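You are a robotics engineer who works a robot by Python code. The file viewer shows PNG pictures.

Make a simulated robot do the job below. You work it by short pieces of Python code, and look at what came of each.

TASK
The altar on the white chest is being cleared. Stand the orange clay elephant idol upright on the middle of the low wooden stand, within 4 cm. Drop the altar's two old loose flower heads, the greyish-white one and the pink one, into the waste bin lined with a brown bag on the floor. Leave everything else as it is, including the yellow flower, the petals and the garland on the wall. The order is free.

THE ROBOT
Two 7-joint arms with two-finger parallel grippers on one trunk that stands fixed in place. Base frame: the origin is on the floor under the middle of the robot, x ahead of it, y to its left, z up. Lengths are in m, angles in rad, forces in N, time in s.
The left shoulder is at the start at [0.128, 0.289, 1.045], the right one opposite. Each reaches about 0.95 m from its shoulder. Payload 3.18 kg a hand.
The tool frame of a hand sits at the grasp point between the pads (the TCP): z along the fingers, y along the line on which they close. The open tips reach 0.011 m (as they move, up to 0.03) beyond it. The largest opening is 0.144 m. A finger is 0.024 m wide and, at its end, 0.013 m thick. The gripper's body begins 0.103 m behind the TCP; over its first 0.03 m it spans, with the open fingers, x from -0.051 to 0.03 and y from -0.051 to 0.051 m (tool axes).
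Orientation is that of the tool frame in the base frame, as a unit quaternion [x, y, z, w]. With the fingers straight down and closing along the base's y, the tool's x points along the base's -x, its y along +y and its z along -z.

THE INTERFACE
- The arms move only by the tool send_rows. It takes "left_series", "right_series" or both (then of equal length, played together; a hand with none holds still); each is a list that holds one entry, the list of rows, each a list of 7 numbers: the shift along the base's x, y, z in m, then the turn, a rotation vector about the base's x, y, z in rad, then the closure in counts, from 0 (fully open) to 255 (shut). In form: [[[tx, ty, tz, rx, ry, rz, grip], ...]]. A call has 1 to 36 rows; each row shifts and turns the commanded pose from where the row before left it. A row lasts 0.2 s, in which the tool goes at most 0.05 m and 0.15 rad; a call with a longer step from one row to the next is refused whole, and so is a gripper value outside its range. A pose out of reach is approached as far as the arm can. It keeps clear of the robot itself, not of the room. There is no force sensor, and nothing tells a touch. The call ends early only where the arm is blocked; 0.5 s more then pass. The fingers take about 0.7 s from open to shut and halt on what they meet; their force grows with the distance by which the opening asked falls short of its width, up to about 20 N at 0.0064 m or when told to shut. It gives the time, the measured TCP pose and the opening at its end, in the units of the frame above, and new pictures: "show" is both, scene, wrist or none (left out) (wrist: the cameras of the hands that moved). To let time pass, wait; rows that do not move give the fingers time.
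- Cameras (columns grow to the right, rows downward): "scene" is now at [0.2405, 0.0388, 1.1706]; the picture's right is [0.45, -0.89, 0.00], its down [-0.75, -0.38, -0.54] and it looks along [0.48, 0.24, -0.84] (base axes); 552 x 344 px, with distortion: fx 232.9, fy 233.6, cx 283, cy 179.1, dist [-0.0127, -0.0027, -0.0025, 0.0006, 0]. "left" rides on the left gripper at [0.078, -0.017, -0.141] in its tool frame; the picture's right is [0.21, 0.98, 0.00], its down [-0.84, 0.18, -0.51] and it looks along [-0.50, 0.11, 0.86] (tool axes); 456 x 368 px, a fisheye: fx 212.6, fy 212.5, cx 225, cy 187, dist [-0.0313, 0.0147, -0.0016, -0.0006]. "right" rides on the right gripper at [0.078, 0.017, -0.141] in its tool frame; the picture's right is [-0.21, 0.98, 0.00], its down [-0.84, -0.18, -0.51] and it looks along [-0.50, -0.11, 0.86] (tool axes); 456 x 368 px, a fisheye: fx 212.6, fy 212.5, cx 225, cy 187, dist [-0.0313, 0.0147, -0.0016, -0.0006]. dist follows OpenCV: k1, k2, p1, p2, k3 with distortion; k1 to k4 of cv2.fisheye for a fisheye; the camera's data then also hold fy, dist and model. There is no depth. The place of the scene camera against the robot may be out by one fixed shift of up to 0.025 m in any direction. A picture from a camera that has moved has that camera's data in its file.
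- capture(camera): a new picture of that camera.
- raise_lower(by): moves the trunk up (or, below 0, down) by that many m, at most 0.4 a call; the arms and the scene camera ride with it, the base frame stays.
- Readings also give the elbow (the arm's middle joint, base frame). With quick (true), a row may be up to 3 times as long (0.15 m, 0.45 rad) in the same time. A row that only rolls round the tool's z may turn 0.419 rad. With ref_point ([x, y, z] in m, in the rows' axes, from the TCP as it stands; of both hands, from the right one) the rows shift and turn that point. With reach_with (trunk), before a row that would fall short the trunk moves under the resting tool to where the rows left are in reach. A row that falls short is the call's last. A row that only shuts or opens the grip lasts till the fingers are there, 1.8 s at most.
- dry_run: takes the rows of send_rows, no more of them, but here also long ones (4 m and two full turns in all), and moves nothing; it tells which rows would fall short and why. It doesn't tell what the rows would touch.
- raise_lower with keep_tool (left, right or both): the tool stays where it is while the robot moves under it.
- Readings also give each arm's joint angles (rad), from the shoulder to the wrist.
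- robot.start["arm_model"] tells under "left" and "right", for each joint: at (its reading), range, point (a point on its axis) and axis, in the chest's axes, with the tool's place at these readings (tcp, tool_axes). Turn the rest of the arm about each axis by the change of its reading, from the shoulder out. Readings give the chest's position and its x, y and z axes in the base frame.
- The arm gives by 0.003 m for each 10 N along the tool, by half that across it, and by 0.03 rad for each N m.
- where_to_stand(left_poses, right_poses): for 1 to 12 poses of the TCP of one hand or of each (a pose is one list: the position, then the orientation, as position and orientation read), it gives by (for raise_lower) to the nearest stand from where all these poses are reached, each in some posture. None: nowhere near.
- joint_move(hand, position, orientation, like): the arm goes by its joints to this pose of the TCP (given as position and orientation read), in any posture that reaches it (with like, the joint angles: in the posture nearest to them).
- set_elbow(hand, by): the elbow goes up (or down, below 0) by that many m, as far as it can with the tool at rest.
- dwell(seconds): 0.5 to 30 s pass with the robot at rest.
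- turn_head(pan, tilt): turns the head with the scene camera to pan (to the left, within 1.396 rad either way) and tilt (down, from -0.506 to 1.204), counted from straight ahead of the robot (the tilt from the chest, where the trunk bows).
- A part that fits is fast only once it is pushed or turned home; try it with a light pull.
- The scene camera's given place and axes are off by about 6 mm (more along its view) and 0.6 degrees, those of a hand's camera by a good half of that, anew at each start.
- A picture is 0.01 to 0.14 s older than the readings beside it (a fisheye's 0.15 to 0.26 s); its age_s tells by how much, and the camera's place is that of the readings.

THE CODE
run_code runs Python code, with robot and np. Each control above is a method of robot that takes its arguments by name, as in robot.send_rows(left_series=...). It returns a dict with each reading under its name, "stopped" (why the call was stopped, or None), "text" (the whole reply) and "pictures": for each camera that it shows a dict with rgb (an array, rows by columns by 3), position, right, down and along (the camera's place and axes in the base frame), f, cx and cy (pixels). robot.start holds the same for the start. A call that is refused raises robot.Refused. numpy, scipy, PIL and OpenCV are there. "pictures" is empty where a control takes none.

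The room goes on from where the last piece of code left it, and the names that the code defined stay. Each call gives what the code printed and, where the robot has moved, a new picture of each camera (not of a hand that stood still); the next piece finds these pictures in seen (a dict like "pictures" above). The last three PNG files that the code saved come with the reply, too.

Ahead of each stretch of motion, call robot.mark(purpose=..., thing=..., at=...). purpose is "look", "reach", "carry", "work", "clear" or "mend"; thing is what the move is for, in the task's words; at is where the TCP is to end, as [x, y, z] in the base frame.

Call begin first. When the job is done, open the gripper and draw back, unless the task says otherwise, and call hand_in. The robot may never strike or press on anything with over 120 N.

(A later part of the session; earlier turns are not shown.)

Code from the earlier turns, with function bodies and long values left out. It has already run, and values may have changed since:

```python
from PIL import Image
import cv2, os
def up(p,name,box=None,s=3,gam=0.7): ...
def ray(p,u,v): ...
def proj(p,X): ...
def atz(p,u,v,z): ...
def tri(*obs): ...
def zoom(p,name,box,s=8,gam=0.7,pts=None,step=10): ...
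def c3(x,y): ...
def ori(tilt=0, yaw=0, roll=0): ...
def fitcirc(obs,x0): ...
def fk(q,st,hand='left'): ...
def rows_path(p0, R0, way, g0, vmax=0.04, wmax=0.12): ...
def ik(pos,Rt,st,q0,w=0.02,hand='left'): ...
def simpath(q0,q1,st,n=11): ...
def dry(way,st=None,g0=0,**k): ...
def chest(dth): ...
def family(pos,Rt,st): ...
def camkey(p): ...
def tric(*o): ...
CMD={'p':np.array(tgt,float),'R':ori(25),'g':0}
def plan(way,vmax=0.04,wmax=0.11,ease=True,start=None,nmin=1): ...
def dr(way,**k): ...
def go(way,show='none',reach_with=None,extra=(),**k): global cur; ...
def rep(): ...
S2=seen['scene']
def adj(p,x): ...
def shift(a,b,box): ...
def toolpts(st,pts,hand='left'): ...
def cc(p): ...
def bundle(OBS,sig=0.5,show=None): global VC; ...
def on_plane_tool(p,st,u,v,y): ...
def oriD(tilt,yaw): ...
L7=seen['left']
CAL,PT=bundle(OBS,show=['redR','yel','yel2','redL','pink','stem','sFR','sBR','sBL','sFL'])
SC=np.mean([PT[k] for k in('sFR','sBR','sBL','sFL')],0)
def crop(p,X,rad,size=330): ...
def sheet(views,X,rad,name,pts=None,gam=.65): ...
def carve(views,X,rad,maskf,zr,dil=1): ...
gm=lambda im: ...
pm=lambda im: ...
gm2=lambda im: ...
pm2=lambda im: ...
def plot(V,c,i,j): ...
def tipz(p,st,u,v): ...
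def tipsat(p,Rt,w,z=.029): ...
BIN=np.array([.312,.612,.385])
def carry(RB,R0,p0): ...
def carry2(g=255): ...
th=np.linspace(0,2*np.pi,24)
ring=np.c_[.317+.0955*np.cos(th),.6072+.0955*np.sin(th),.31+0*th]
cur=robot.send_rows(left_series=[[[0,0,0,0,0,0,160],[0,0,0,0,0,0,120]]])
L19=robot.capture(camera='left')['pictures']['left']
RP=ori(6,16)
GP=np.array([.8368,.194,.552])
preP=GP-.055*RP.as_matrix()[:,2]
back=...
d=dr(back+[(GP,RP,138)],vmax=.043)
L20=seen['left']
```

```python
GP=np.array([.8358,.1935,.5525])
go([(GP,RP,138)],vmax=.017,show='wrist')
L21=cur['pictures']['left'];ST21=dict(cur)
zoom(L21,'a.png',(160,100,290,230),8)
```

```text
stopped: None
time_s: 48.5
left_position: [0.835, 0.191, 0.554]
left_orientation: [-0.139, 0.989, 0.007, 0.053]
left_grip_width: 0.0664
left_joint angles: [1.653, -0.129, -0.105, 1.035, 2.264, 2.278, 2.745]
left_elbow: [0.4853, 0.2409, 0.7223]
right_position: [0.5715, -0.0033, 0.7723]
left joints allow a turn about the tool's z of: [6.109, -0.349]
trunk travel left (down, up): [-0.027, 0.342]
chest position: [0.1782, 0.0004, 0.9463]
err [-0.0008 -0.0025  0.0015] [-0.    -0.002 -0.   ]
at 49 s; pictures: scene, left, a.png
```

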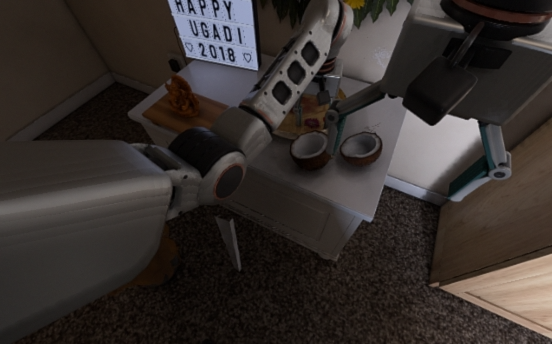

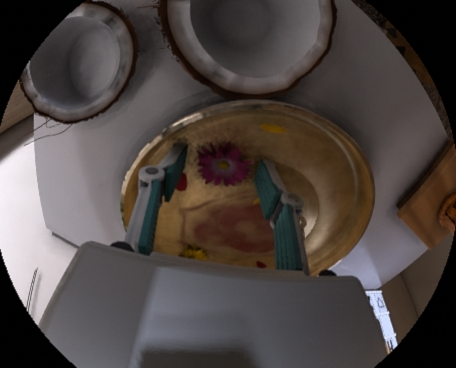

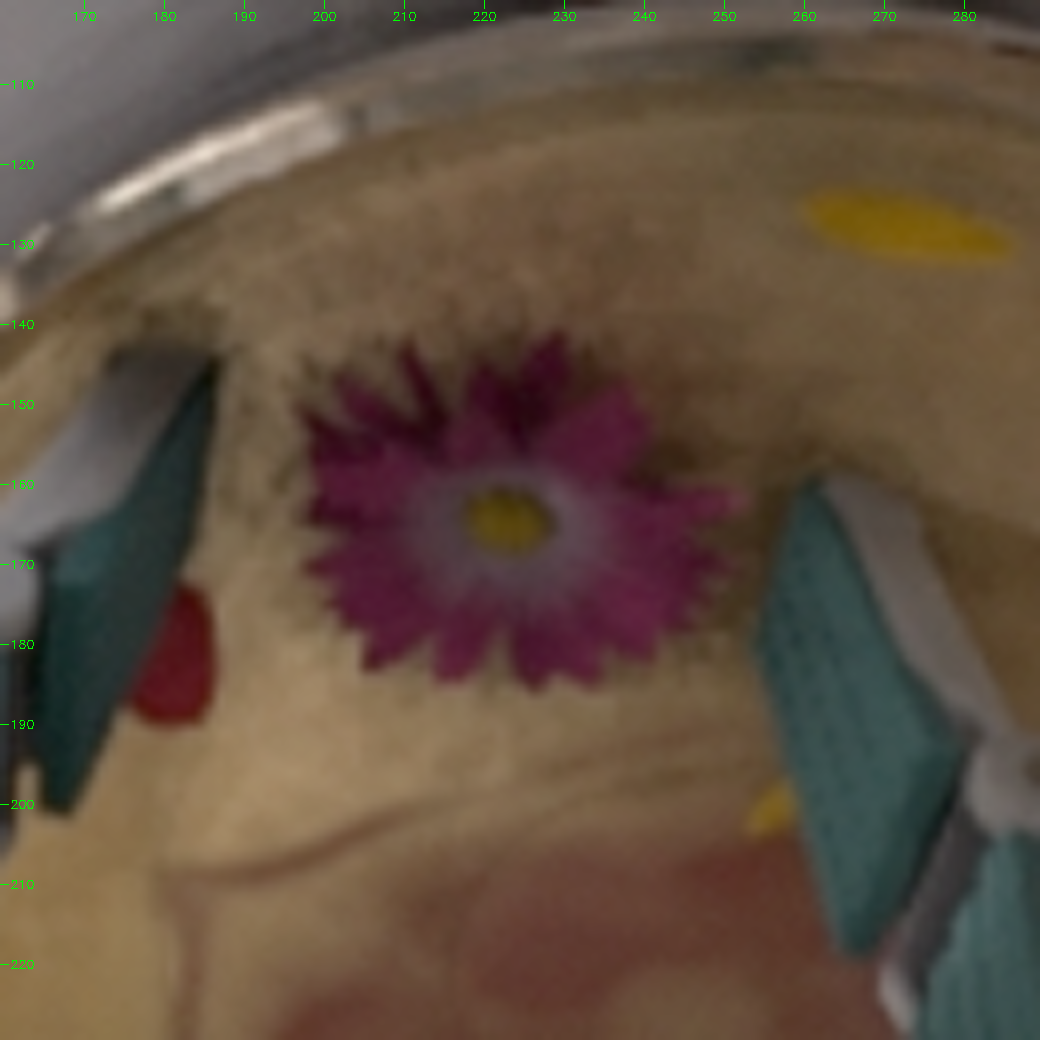

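```python
cur=robot.send_rows(left_series=[[[0,.0015,-.001,0,0,0,153],[0,0,0,0,0,0,168],[0,0,0,0,0,0,185],[0,0,0,0,0,0,205]]],show='wrist')
CMD['p']=CMD['p']+[0,.0015,-.001];CMD['g']=205;rep()
L22=cur['pictures']['left'];zoom(L22,'a.png',(160,100,290,230),8)
if cur['left_grip_width']>.036:
    robot.mark(purpose='carry',thing='pink flower head',at=[float(x) for x in BIN])
    CMD['g']=255
    go([(CMD['p']+[-.006,.002,.055],RP,255)],vmax=.02,show='wrist')
    L23=cur['pictures']['left'];zoom(L23,'b.png',(160,100,290,230),8)
```

```text
stopped: None
time_s: 49.8
left_position: [0.8361, 0.1929, 0.5551]
left_orientation: [-0.139, 0.989, 0.008, 0.051]
left_grip_width: 0.0507
left_joint angles: [1.656, -0.129, -0.103, 1.031, 2.264, 2.283, 2.742]
left_elbow: [0.4853, 0.2406, 0.7221]
right_position: [0.5713, -0.0035, 0.7721]
left joints allow a turn about the tool's z of: [6.109, -0.349]
trunk travel left (down, up): [-0.027, 0.342]
chest position: [0.178, 0.0003, 0.9463]
err [ 0.0003 -0.0021  0.0036] [0.001 0.002 0.   ]
stopped: None
time_s: 51.0
left_position: [0.8319, 0.1956, 0.6071]
left_orientation: [-0.139, 0.989, 0.008, 0.052]
left_grip_width: 0.0507
left_joint angles: [1.702, -0.068, -0.199, 1.121, 2.22, 2.517, 2.634]
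left_elbow: [0.498, 0.2588, 0.7355]
right_position: [0.5718, -0.0032, 0.7729]
left joints allow a turn about the tool's z of: [5.934, -0.524]
trunk travel left (down, up): [-0.027, 0.342]
chest position: [0.1782, 0.0004, 0.9467]
err [ 0.0021 -0.0014  0.0006] [ 0.001 -0.     0.   ]
at 51 s; pictures: scene, left, a.png, b.png
```

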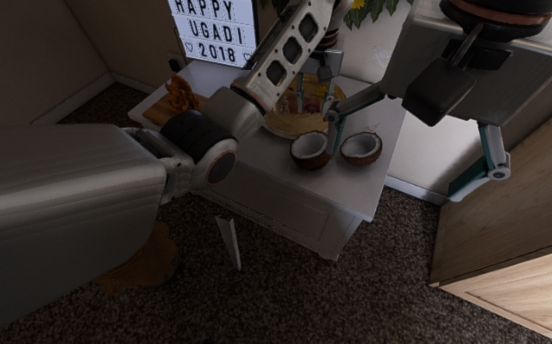

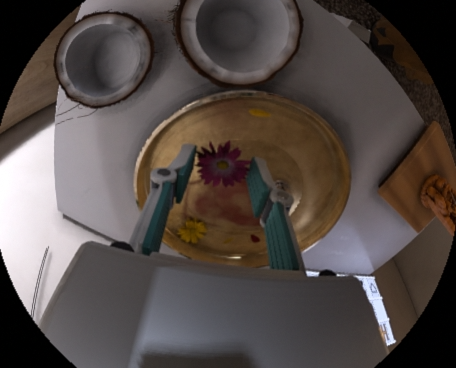

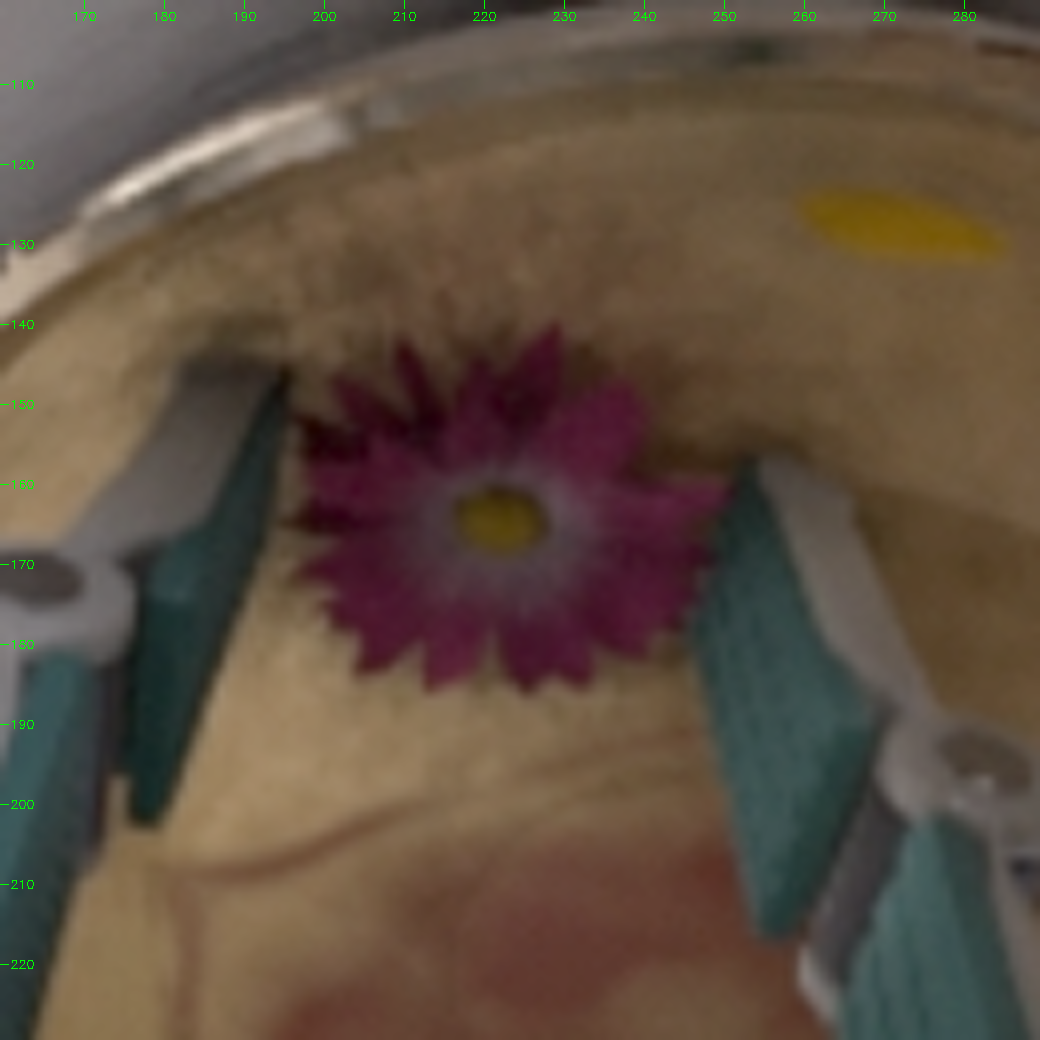

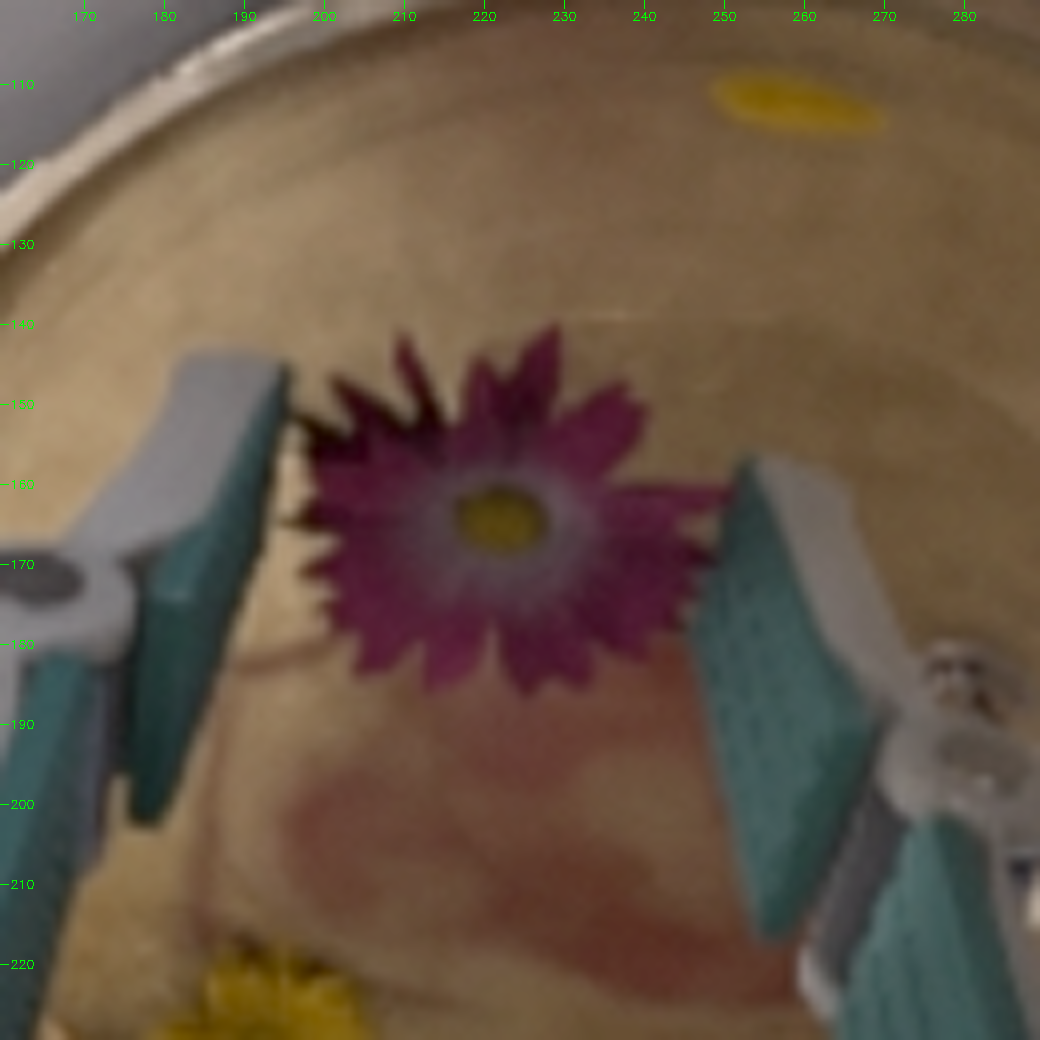

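```python
ok=False
for ye in (16,0,-22):
    yy=lambda a:16+(ye-16)*a
    way=[([.785,.235,.625],ori(10,yy(.1)),255),([.71,.315,.62],ori(14,yy(.25)),255),([.56,.44,.575],ori(16,yy(.55)),255),([.39,.565,.475],ori(6,yy(.9)),255),(BIN,ori(0,ye),255)]
    d=dr(way,vmax=.04);print(ye,d)
    if 'every row' in d[1]: ok=True;break
if ok:
    go(way,vmax=.04,show='wrist')
    L24=cur['pictures']['left'];fl=toolpts(cur,[0,0,.025]);print(fl)
    zoom(cc(L24),'a.png',(120,30,325,235),5,gam=.5,pts=np.r_[ring,[[fl[0],fl[1],z] for z in np.arange(.02,.36,.04)]])
```

```text
16 (19, 'every row is in reach')
stopped: None
time_s: 55.4
left_position: [0.3115, 0.6118, 0.3868]
left_orientation: [-0.139, 0.99, 0.001, 0.002]
left_grip_width: 0.0507
left_joint angles: [0.518, 0.079, 1.004, 1.92, 2.574, 2.306, 1.662]
left_elbow: [0.1149, 0.3425, 0.5793]
right_position: [0.5717, -0.0033, 0.7731]
left joints allow a turn about the tool's z of: [4.887, -0.175]
trunk travel left (down, up): [-0.027, 0.342]
chest position: [0.1782, 0.0004, 0.9466]
err [-0.0005 -0.0002  0.0018] [ 0.003 -0.004 -0.   ]
[0.3115921  0.61186344 0.36180025]
at 55 s; pictures: scene, left, a.png
```

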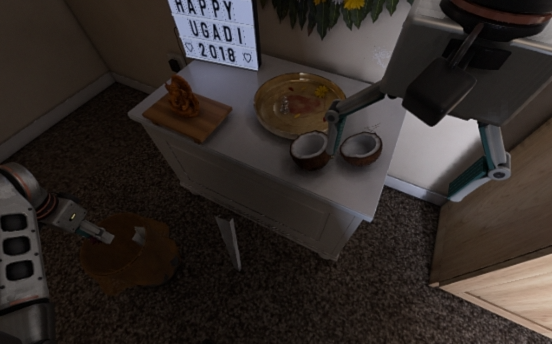

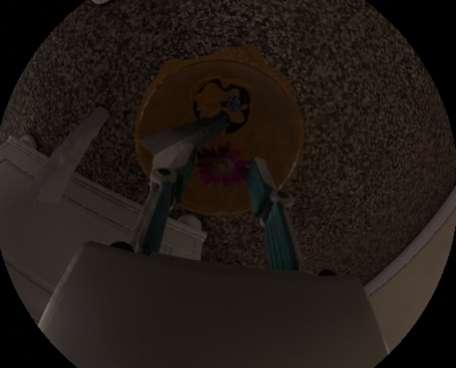

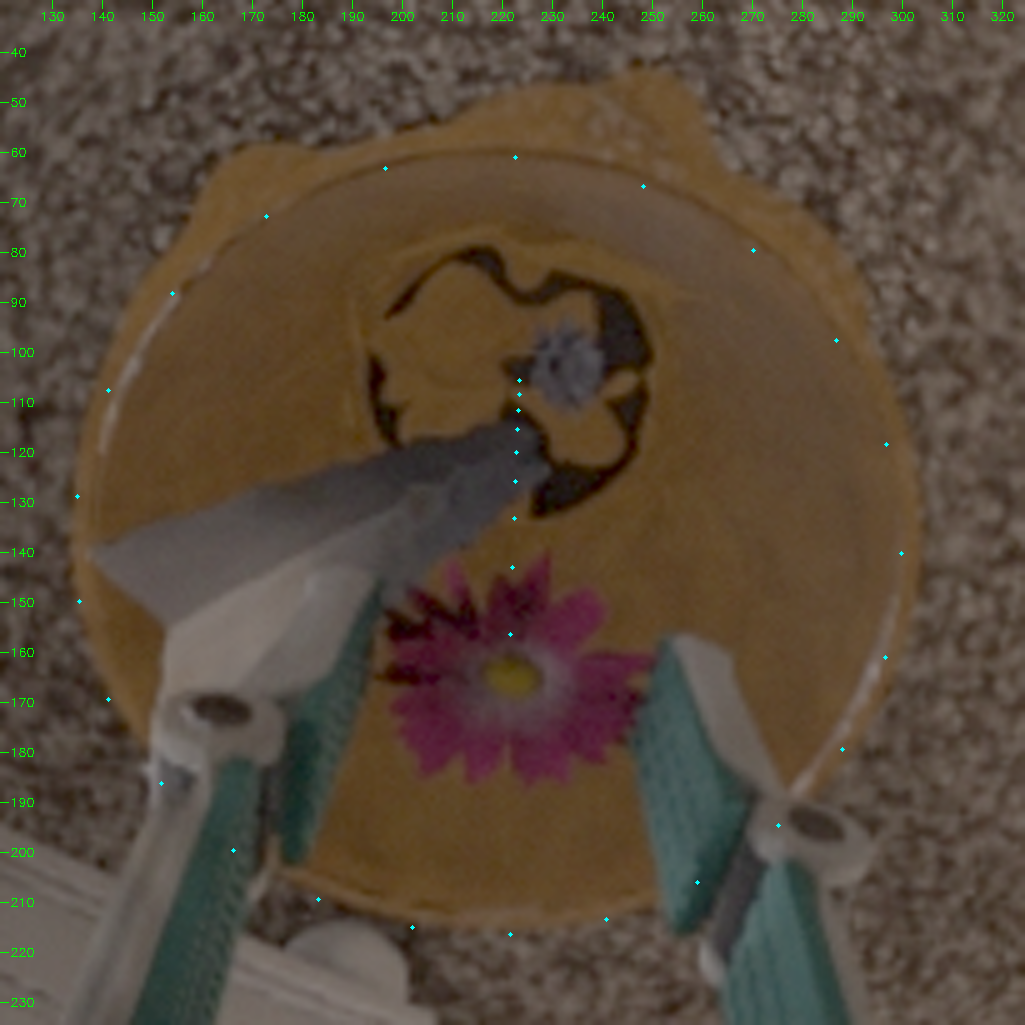

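```python
END=np.array([.37,.60,.53])
robot.mark(purpose='clear',thing='pink flower head',at=[float(x) for x in END])
cur=robot.send_rows(left_series=[[[0,0,0,0,0,0,140],[0,0,0,0,0,0,100]]]);CMD['g']=100;rep()
way=[(END,ori(5,16),0)]
d=dr(way,vmax=.035);print(d)
L25=robot.capture(camera='left')['pictures']['left'];zoom(L25,'a.png',(120,30,325,235),5,gam=.5)
if 'every row' in d[1] and cur['left_grip_width']>.07: go(way,vmax=.035)
```

```text
stopped: None
time_s: 56.3
left_position: [0.3125, 0.6129, 0.386]
left_orientation: [-0.139, 0.99, 0.002, 0.001]
left_grip_width: 0.0872
left_joint angles: [0.52, 0.079, 1.002, 1.92, 2.571, 2.306, 1.663]
left_elbow: [0.1163, 0.3437, 0.5823]
right_position: [0.5716, -0.0032, 0.773]
left joints allow a turn about the tool's z of: [4.887, -0.175]
trunk travel left (down, up): [-0.027, 0.342]
chest position: [0.1782, 0.0004, 0.9465]
err [0.0005 0.0009 0.001 ] [ 0.004 -0.001 -0.   ]
(6, 'every row is in reach')
stopped: None
time_s: 58.9
left_position: [0.3697, 0.5986, 0.5315]
left_orientation: [-0.138, 0.99, 0.005, 0.04]
left_grip_width: 0.144
left_joint angles: [0.401, 0.391, 0.895, 2.201, 2.539, 2.84, 1.712]
left_elbow: [0.09, 0.4523, 0.6228]
right_position: [0.5716, -0.0032, 0.7729]
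left joints allow a turn about the tool's z of: [5.061, -1.222]
trunk travel left (down, up): [-0.027, 0.342]
chest position: [0.1785, 0.0004, 0.946]
err [-0.0003 -0.0014  0.0015] [-0.003  0.006 -0.002]
at 59 s; pictures: scene, left, a.png
```

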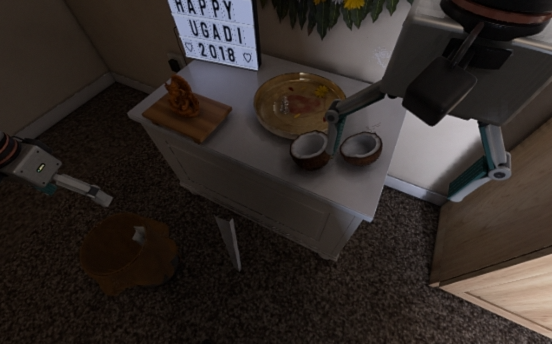

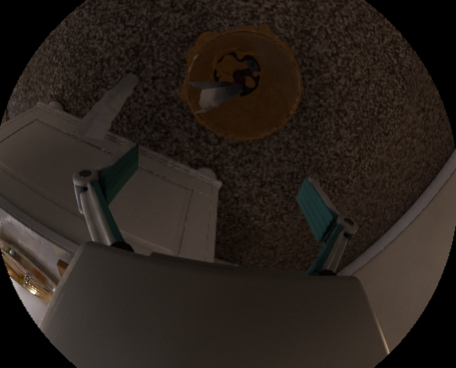

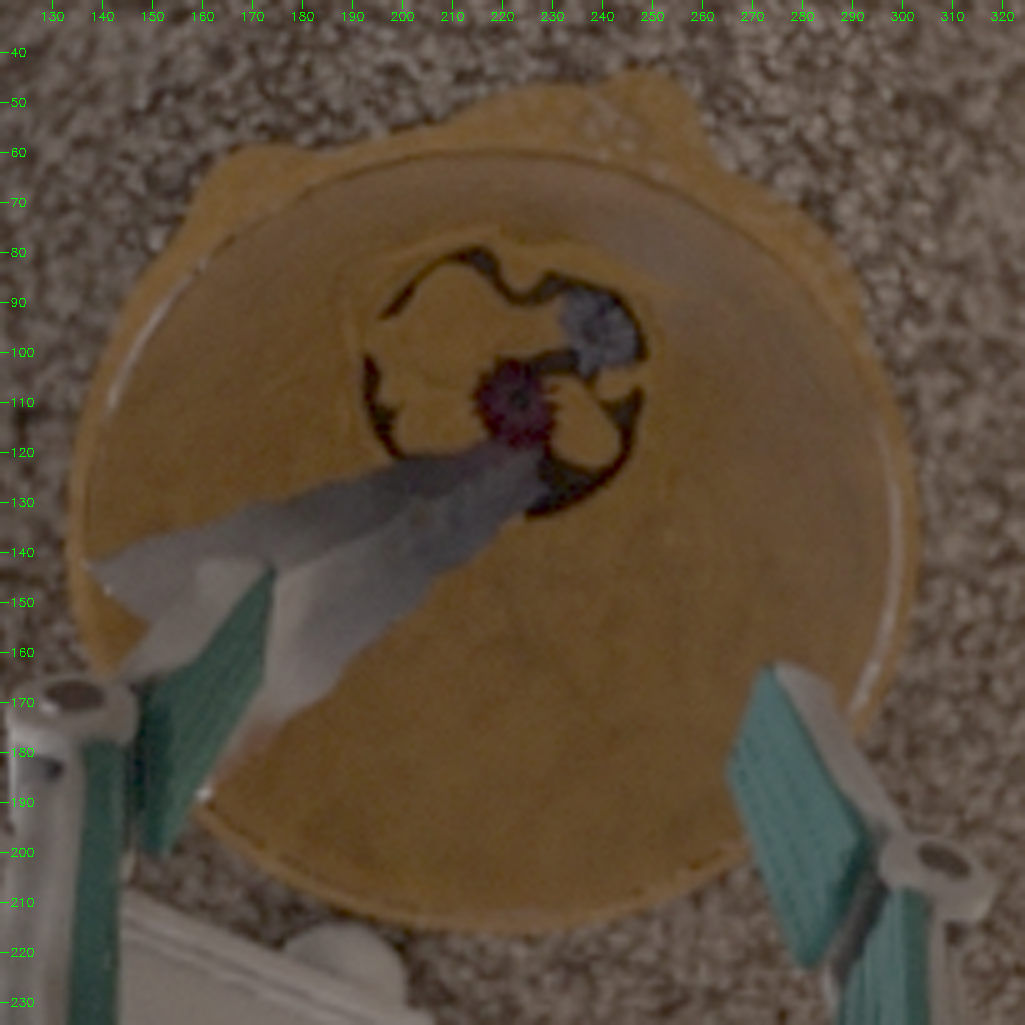

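```python
SE=seen['scene'];LE=seen['left']
circ=np.c_[SC[0]+.04*np.cos(th),SC[1]+.04*np.sin(th),SC[2]+0*th]
zoom(cc(SE),'a.png',(125,55,245,150),10,gam=.55,pts=np.r_[circ,[SC]])
a=np.hstack([S2['rgb'][55:175,245:390],SE['rgb'][55:175,245:390]])
Image.fromarray(cv2.resize((255*(a/255.)**.6).astype(np.uint8),None,fx=5,fy=5,interpolation=cv2.INTER_CUBIC)).save('b.png')
zoom(LE,'c.png',(170,15,315,150),7,gam=.5)
print('base edge',[ (atz(cc(SE),u,v,SC[2]+.003)-SC).round(3) for u,v in[(190,117),(198,112),(176,113)]])
print('yellow flower before/after',atz(cc(L7),247,124,.528).round(3),atz(cc(L23),192,232,.528).round(3))
```

```text
base edge [array([-0.019, -0.03 ,  0.003]), array([ 0.008, -0.037,  0.003]), array([-0.024,  0.018,  0.003])]
yellow flower before/after [0.982 0.222 0.528] [0.99  0.225 0.528]
at 59 s; pictures: a.png, b.png, c.png
```

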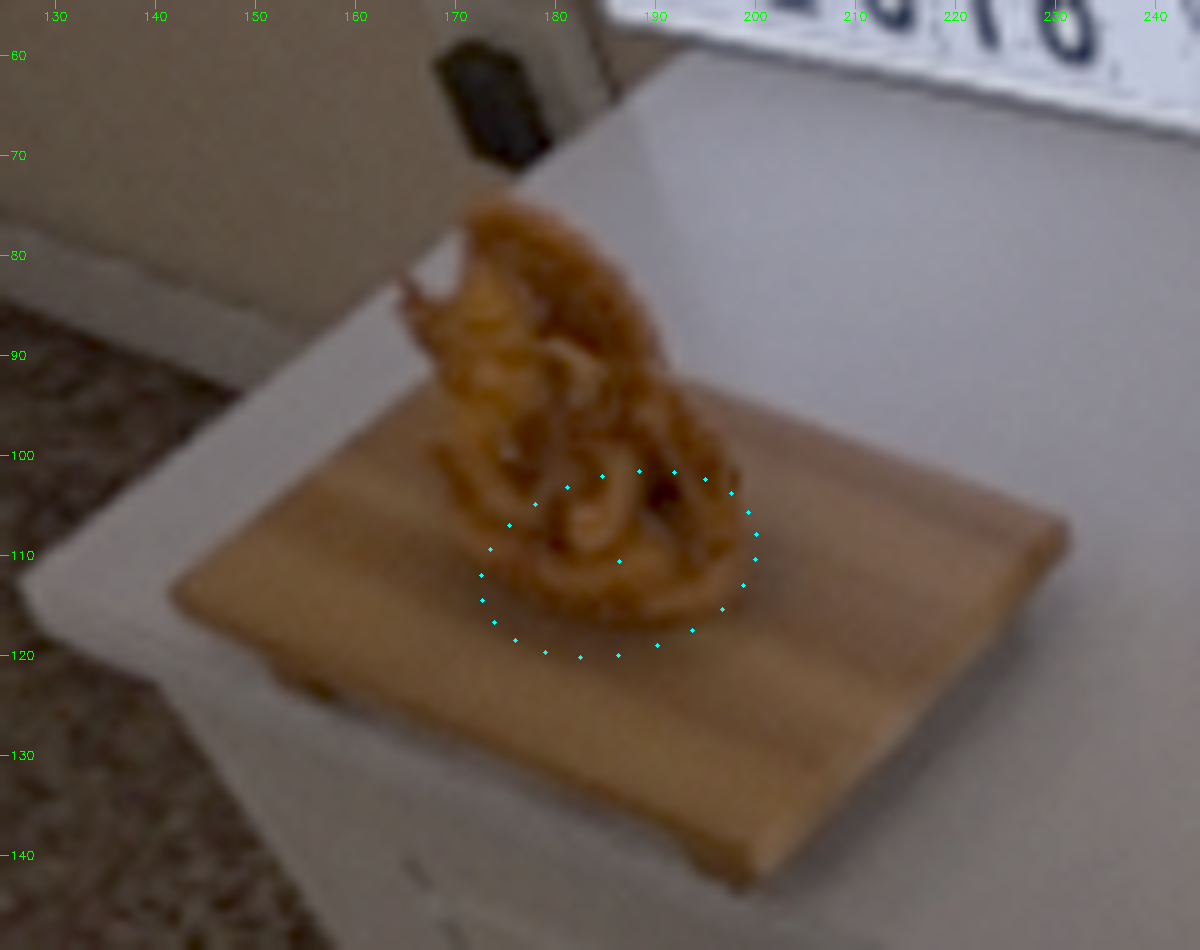

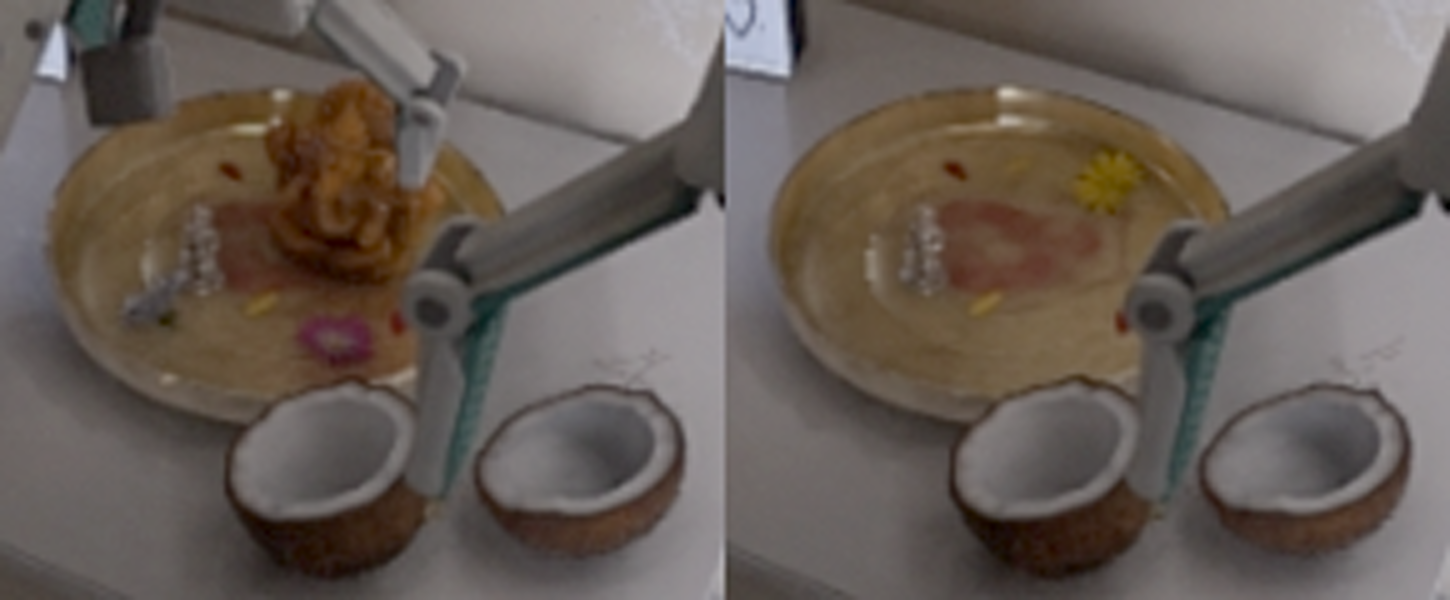

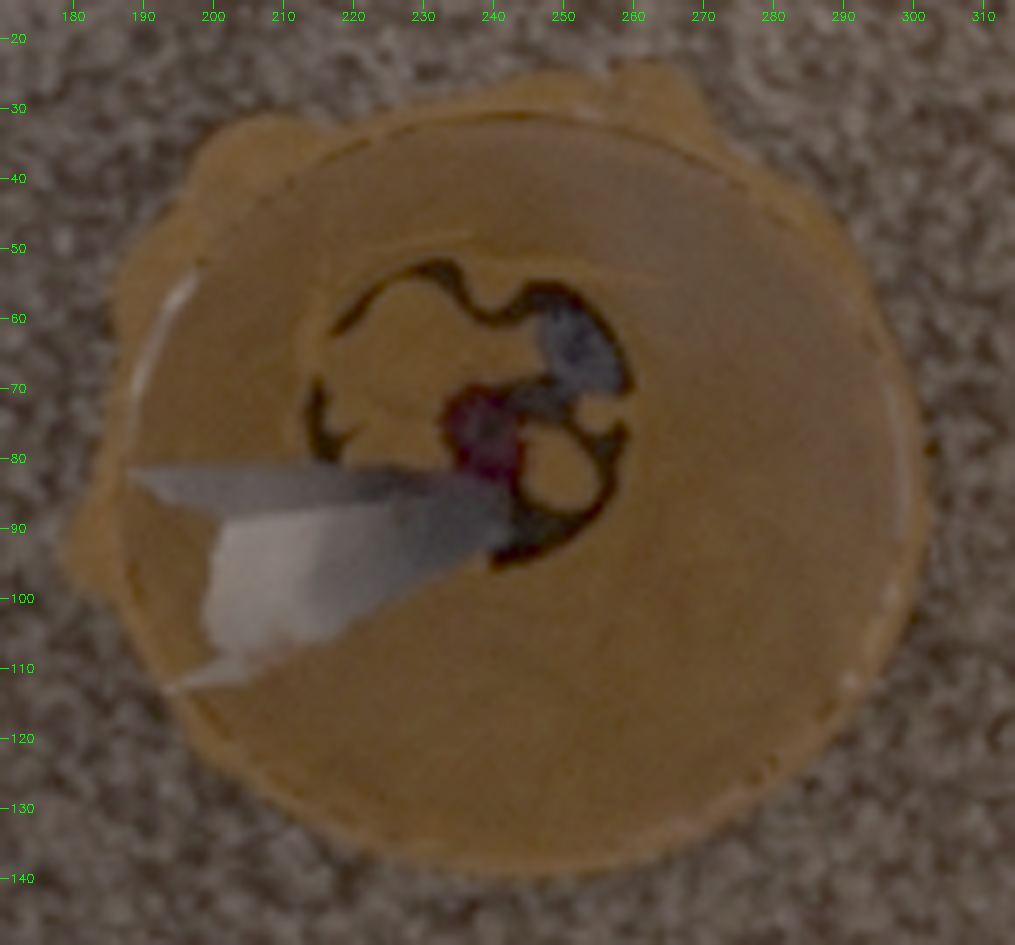

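Request:
hand_in()

```text
Handed in.
```

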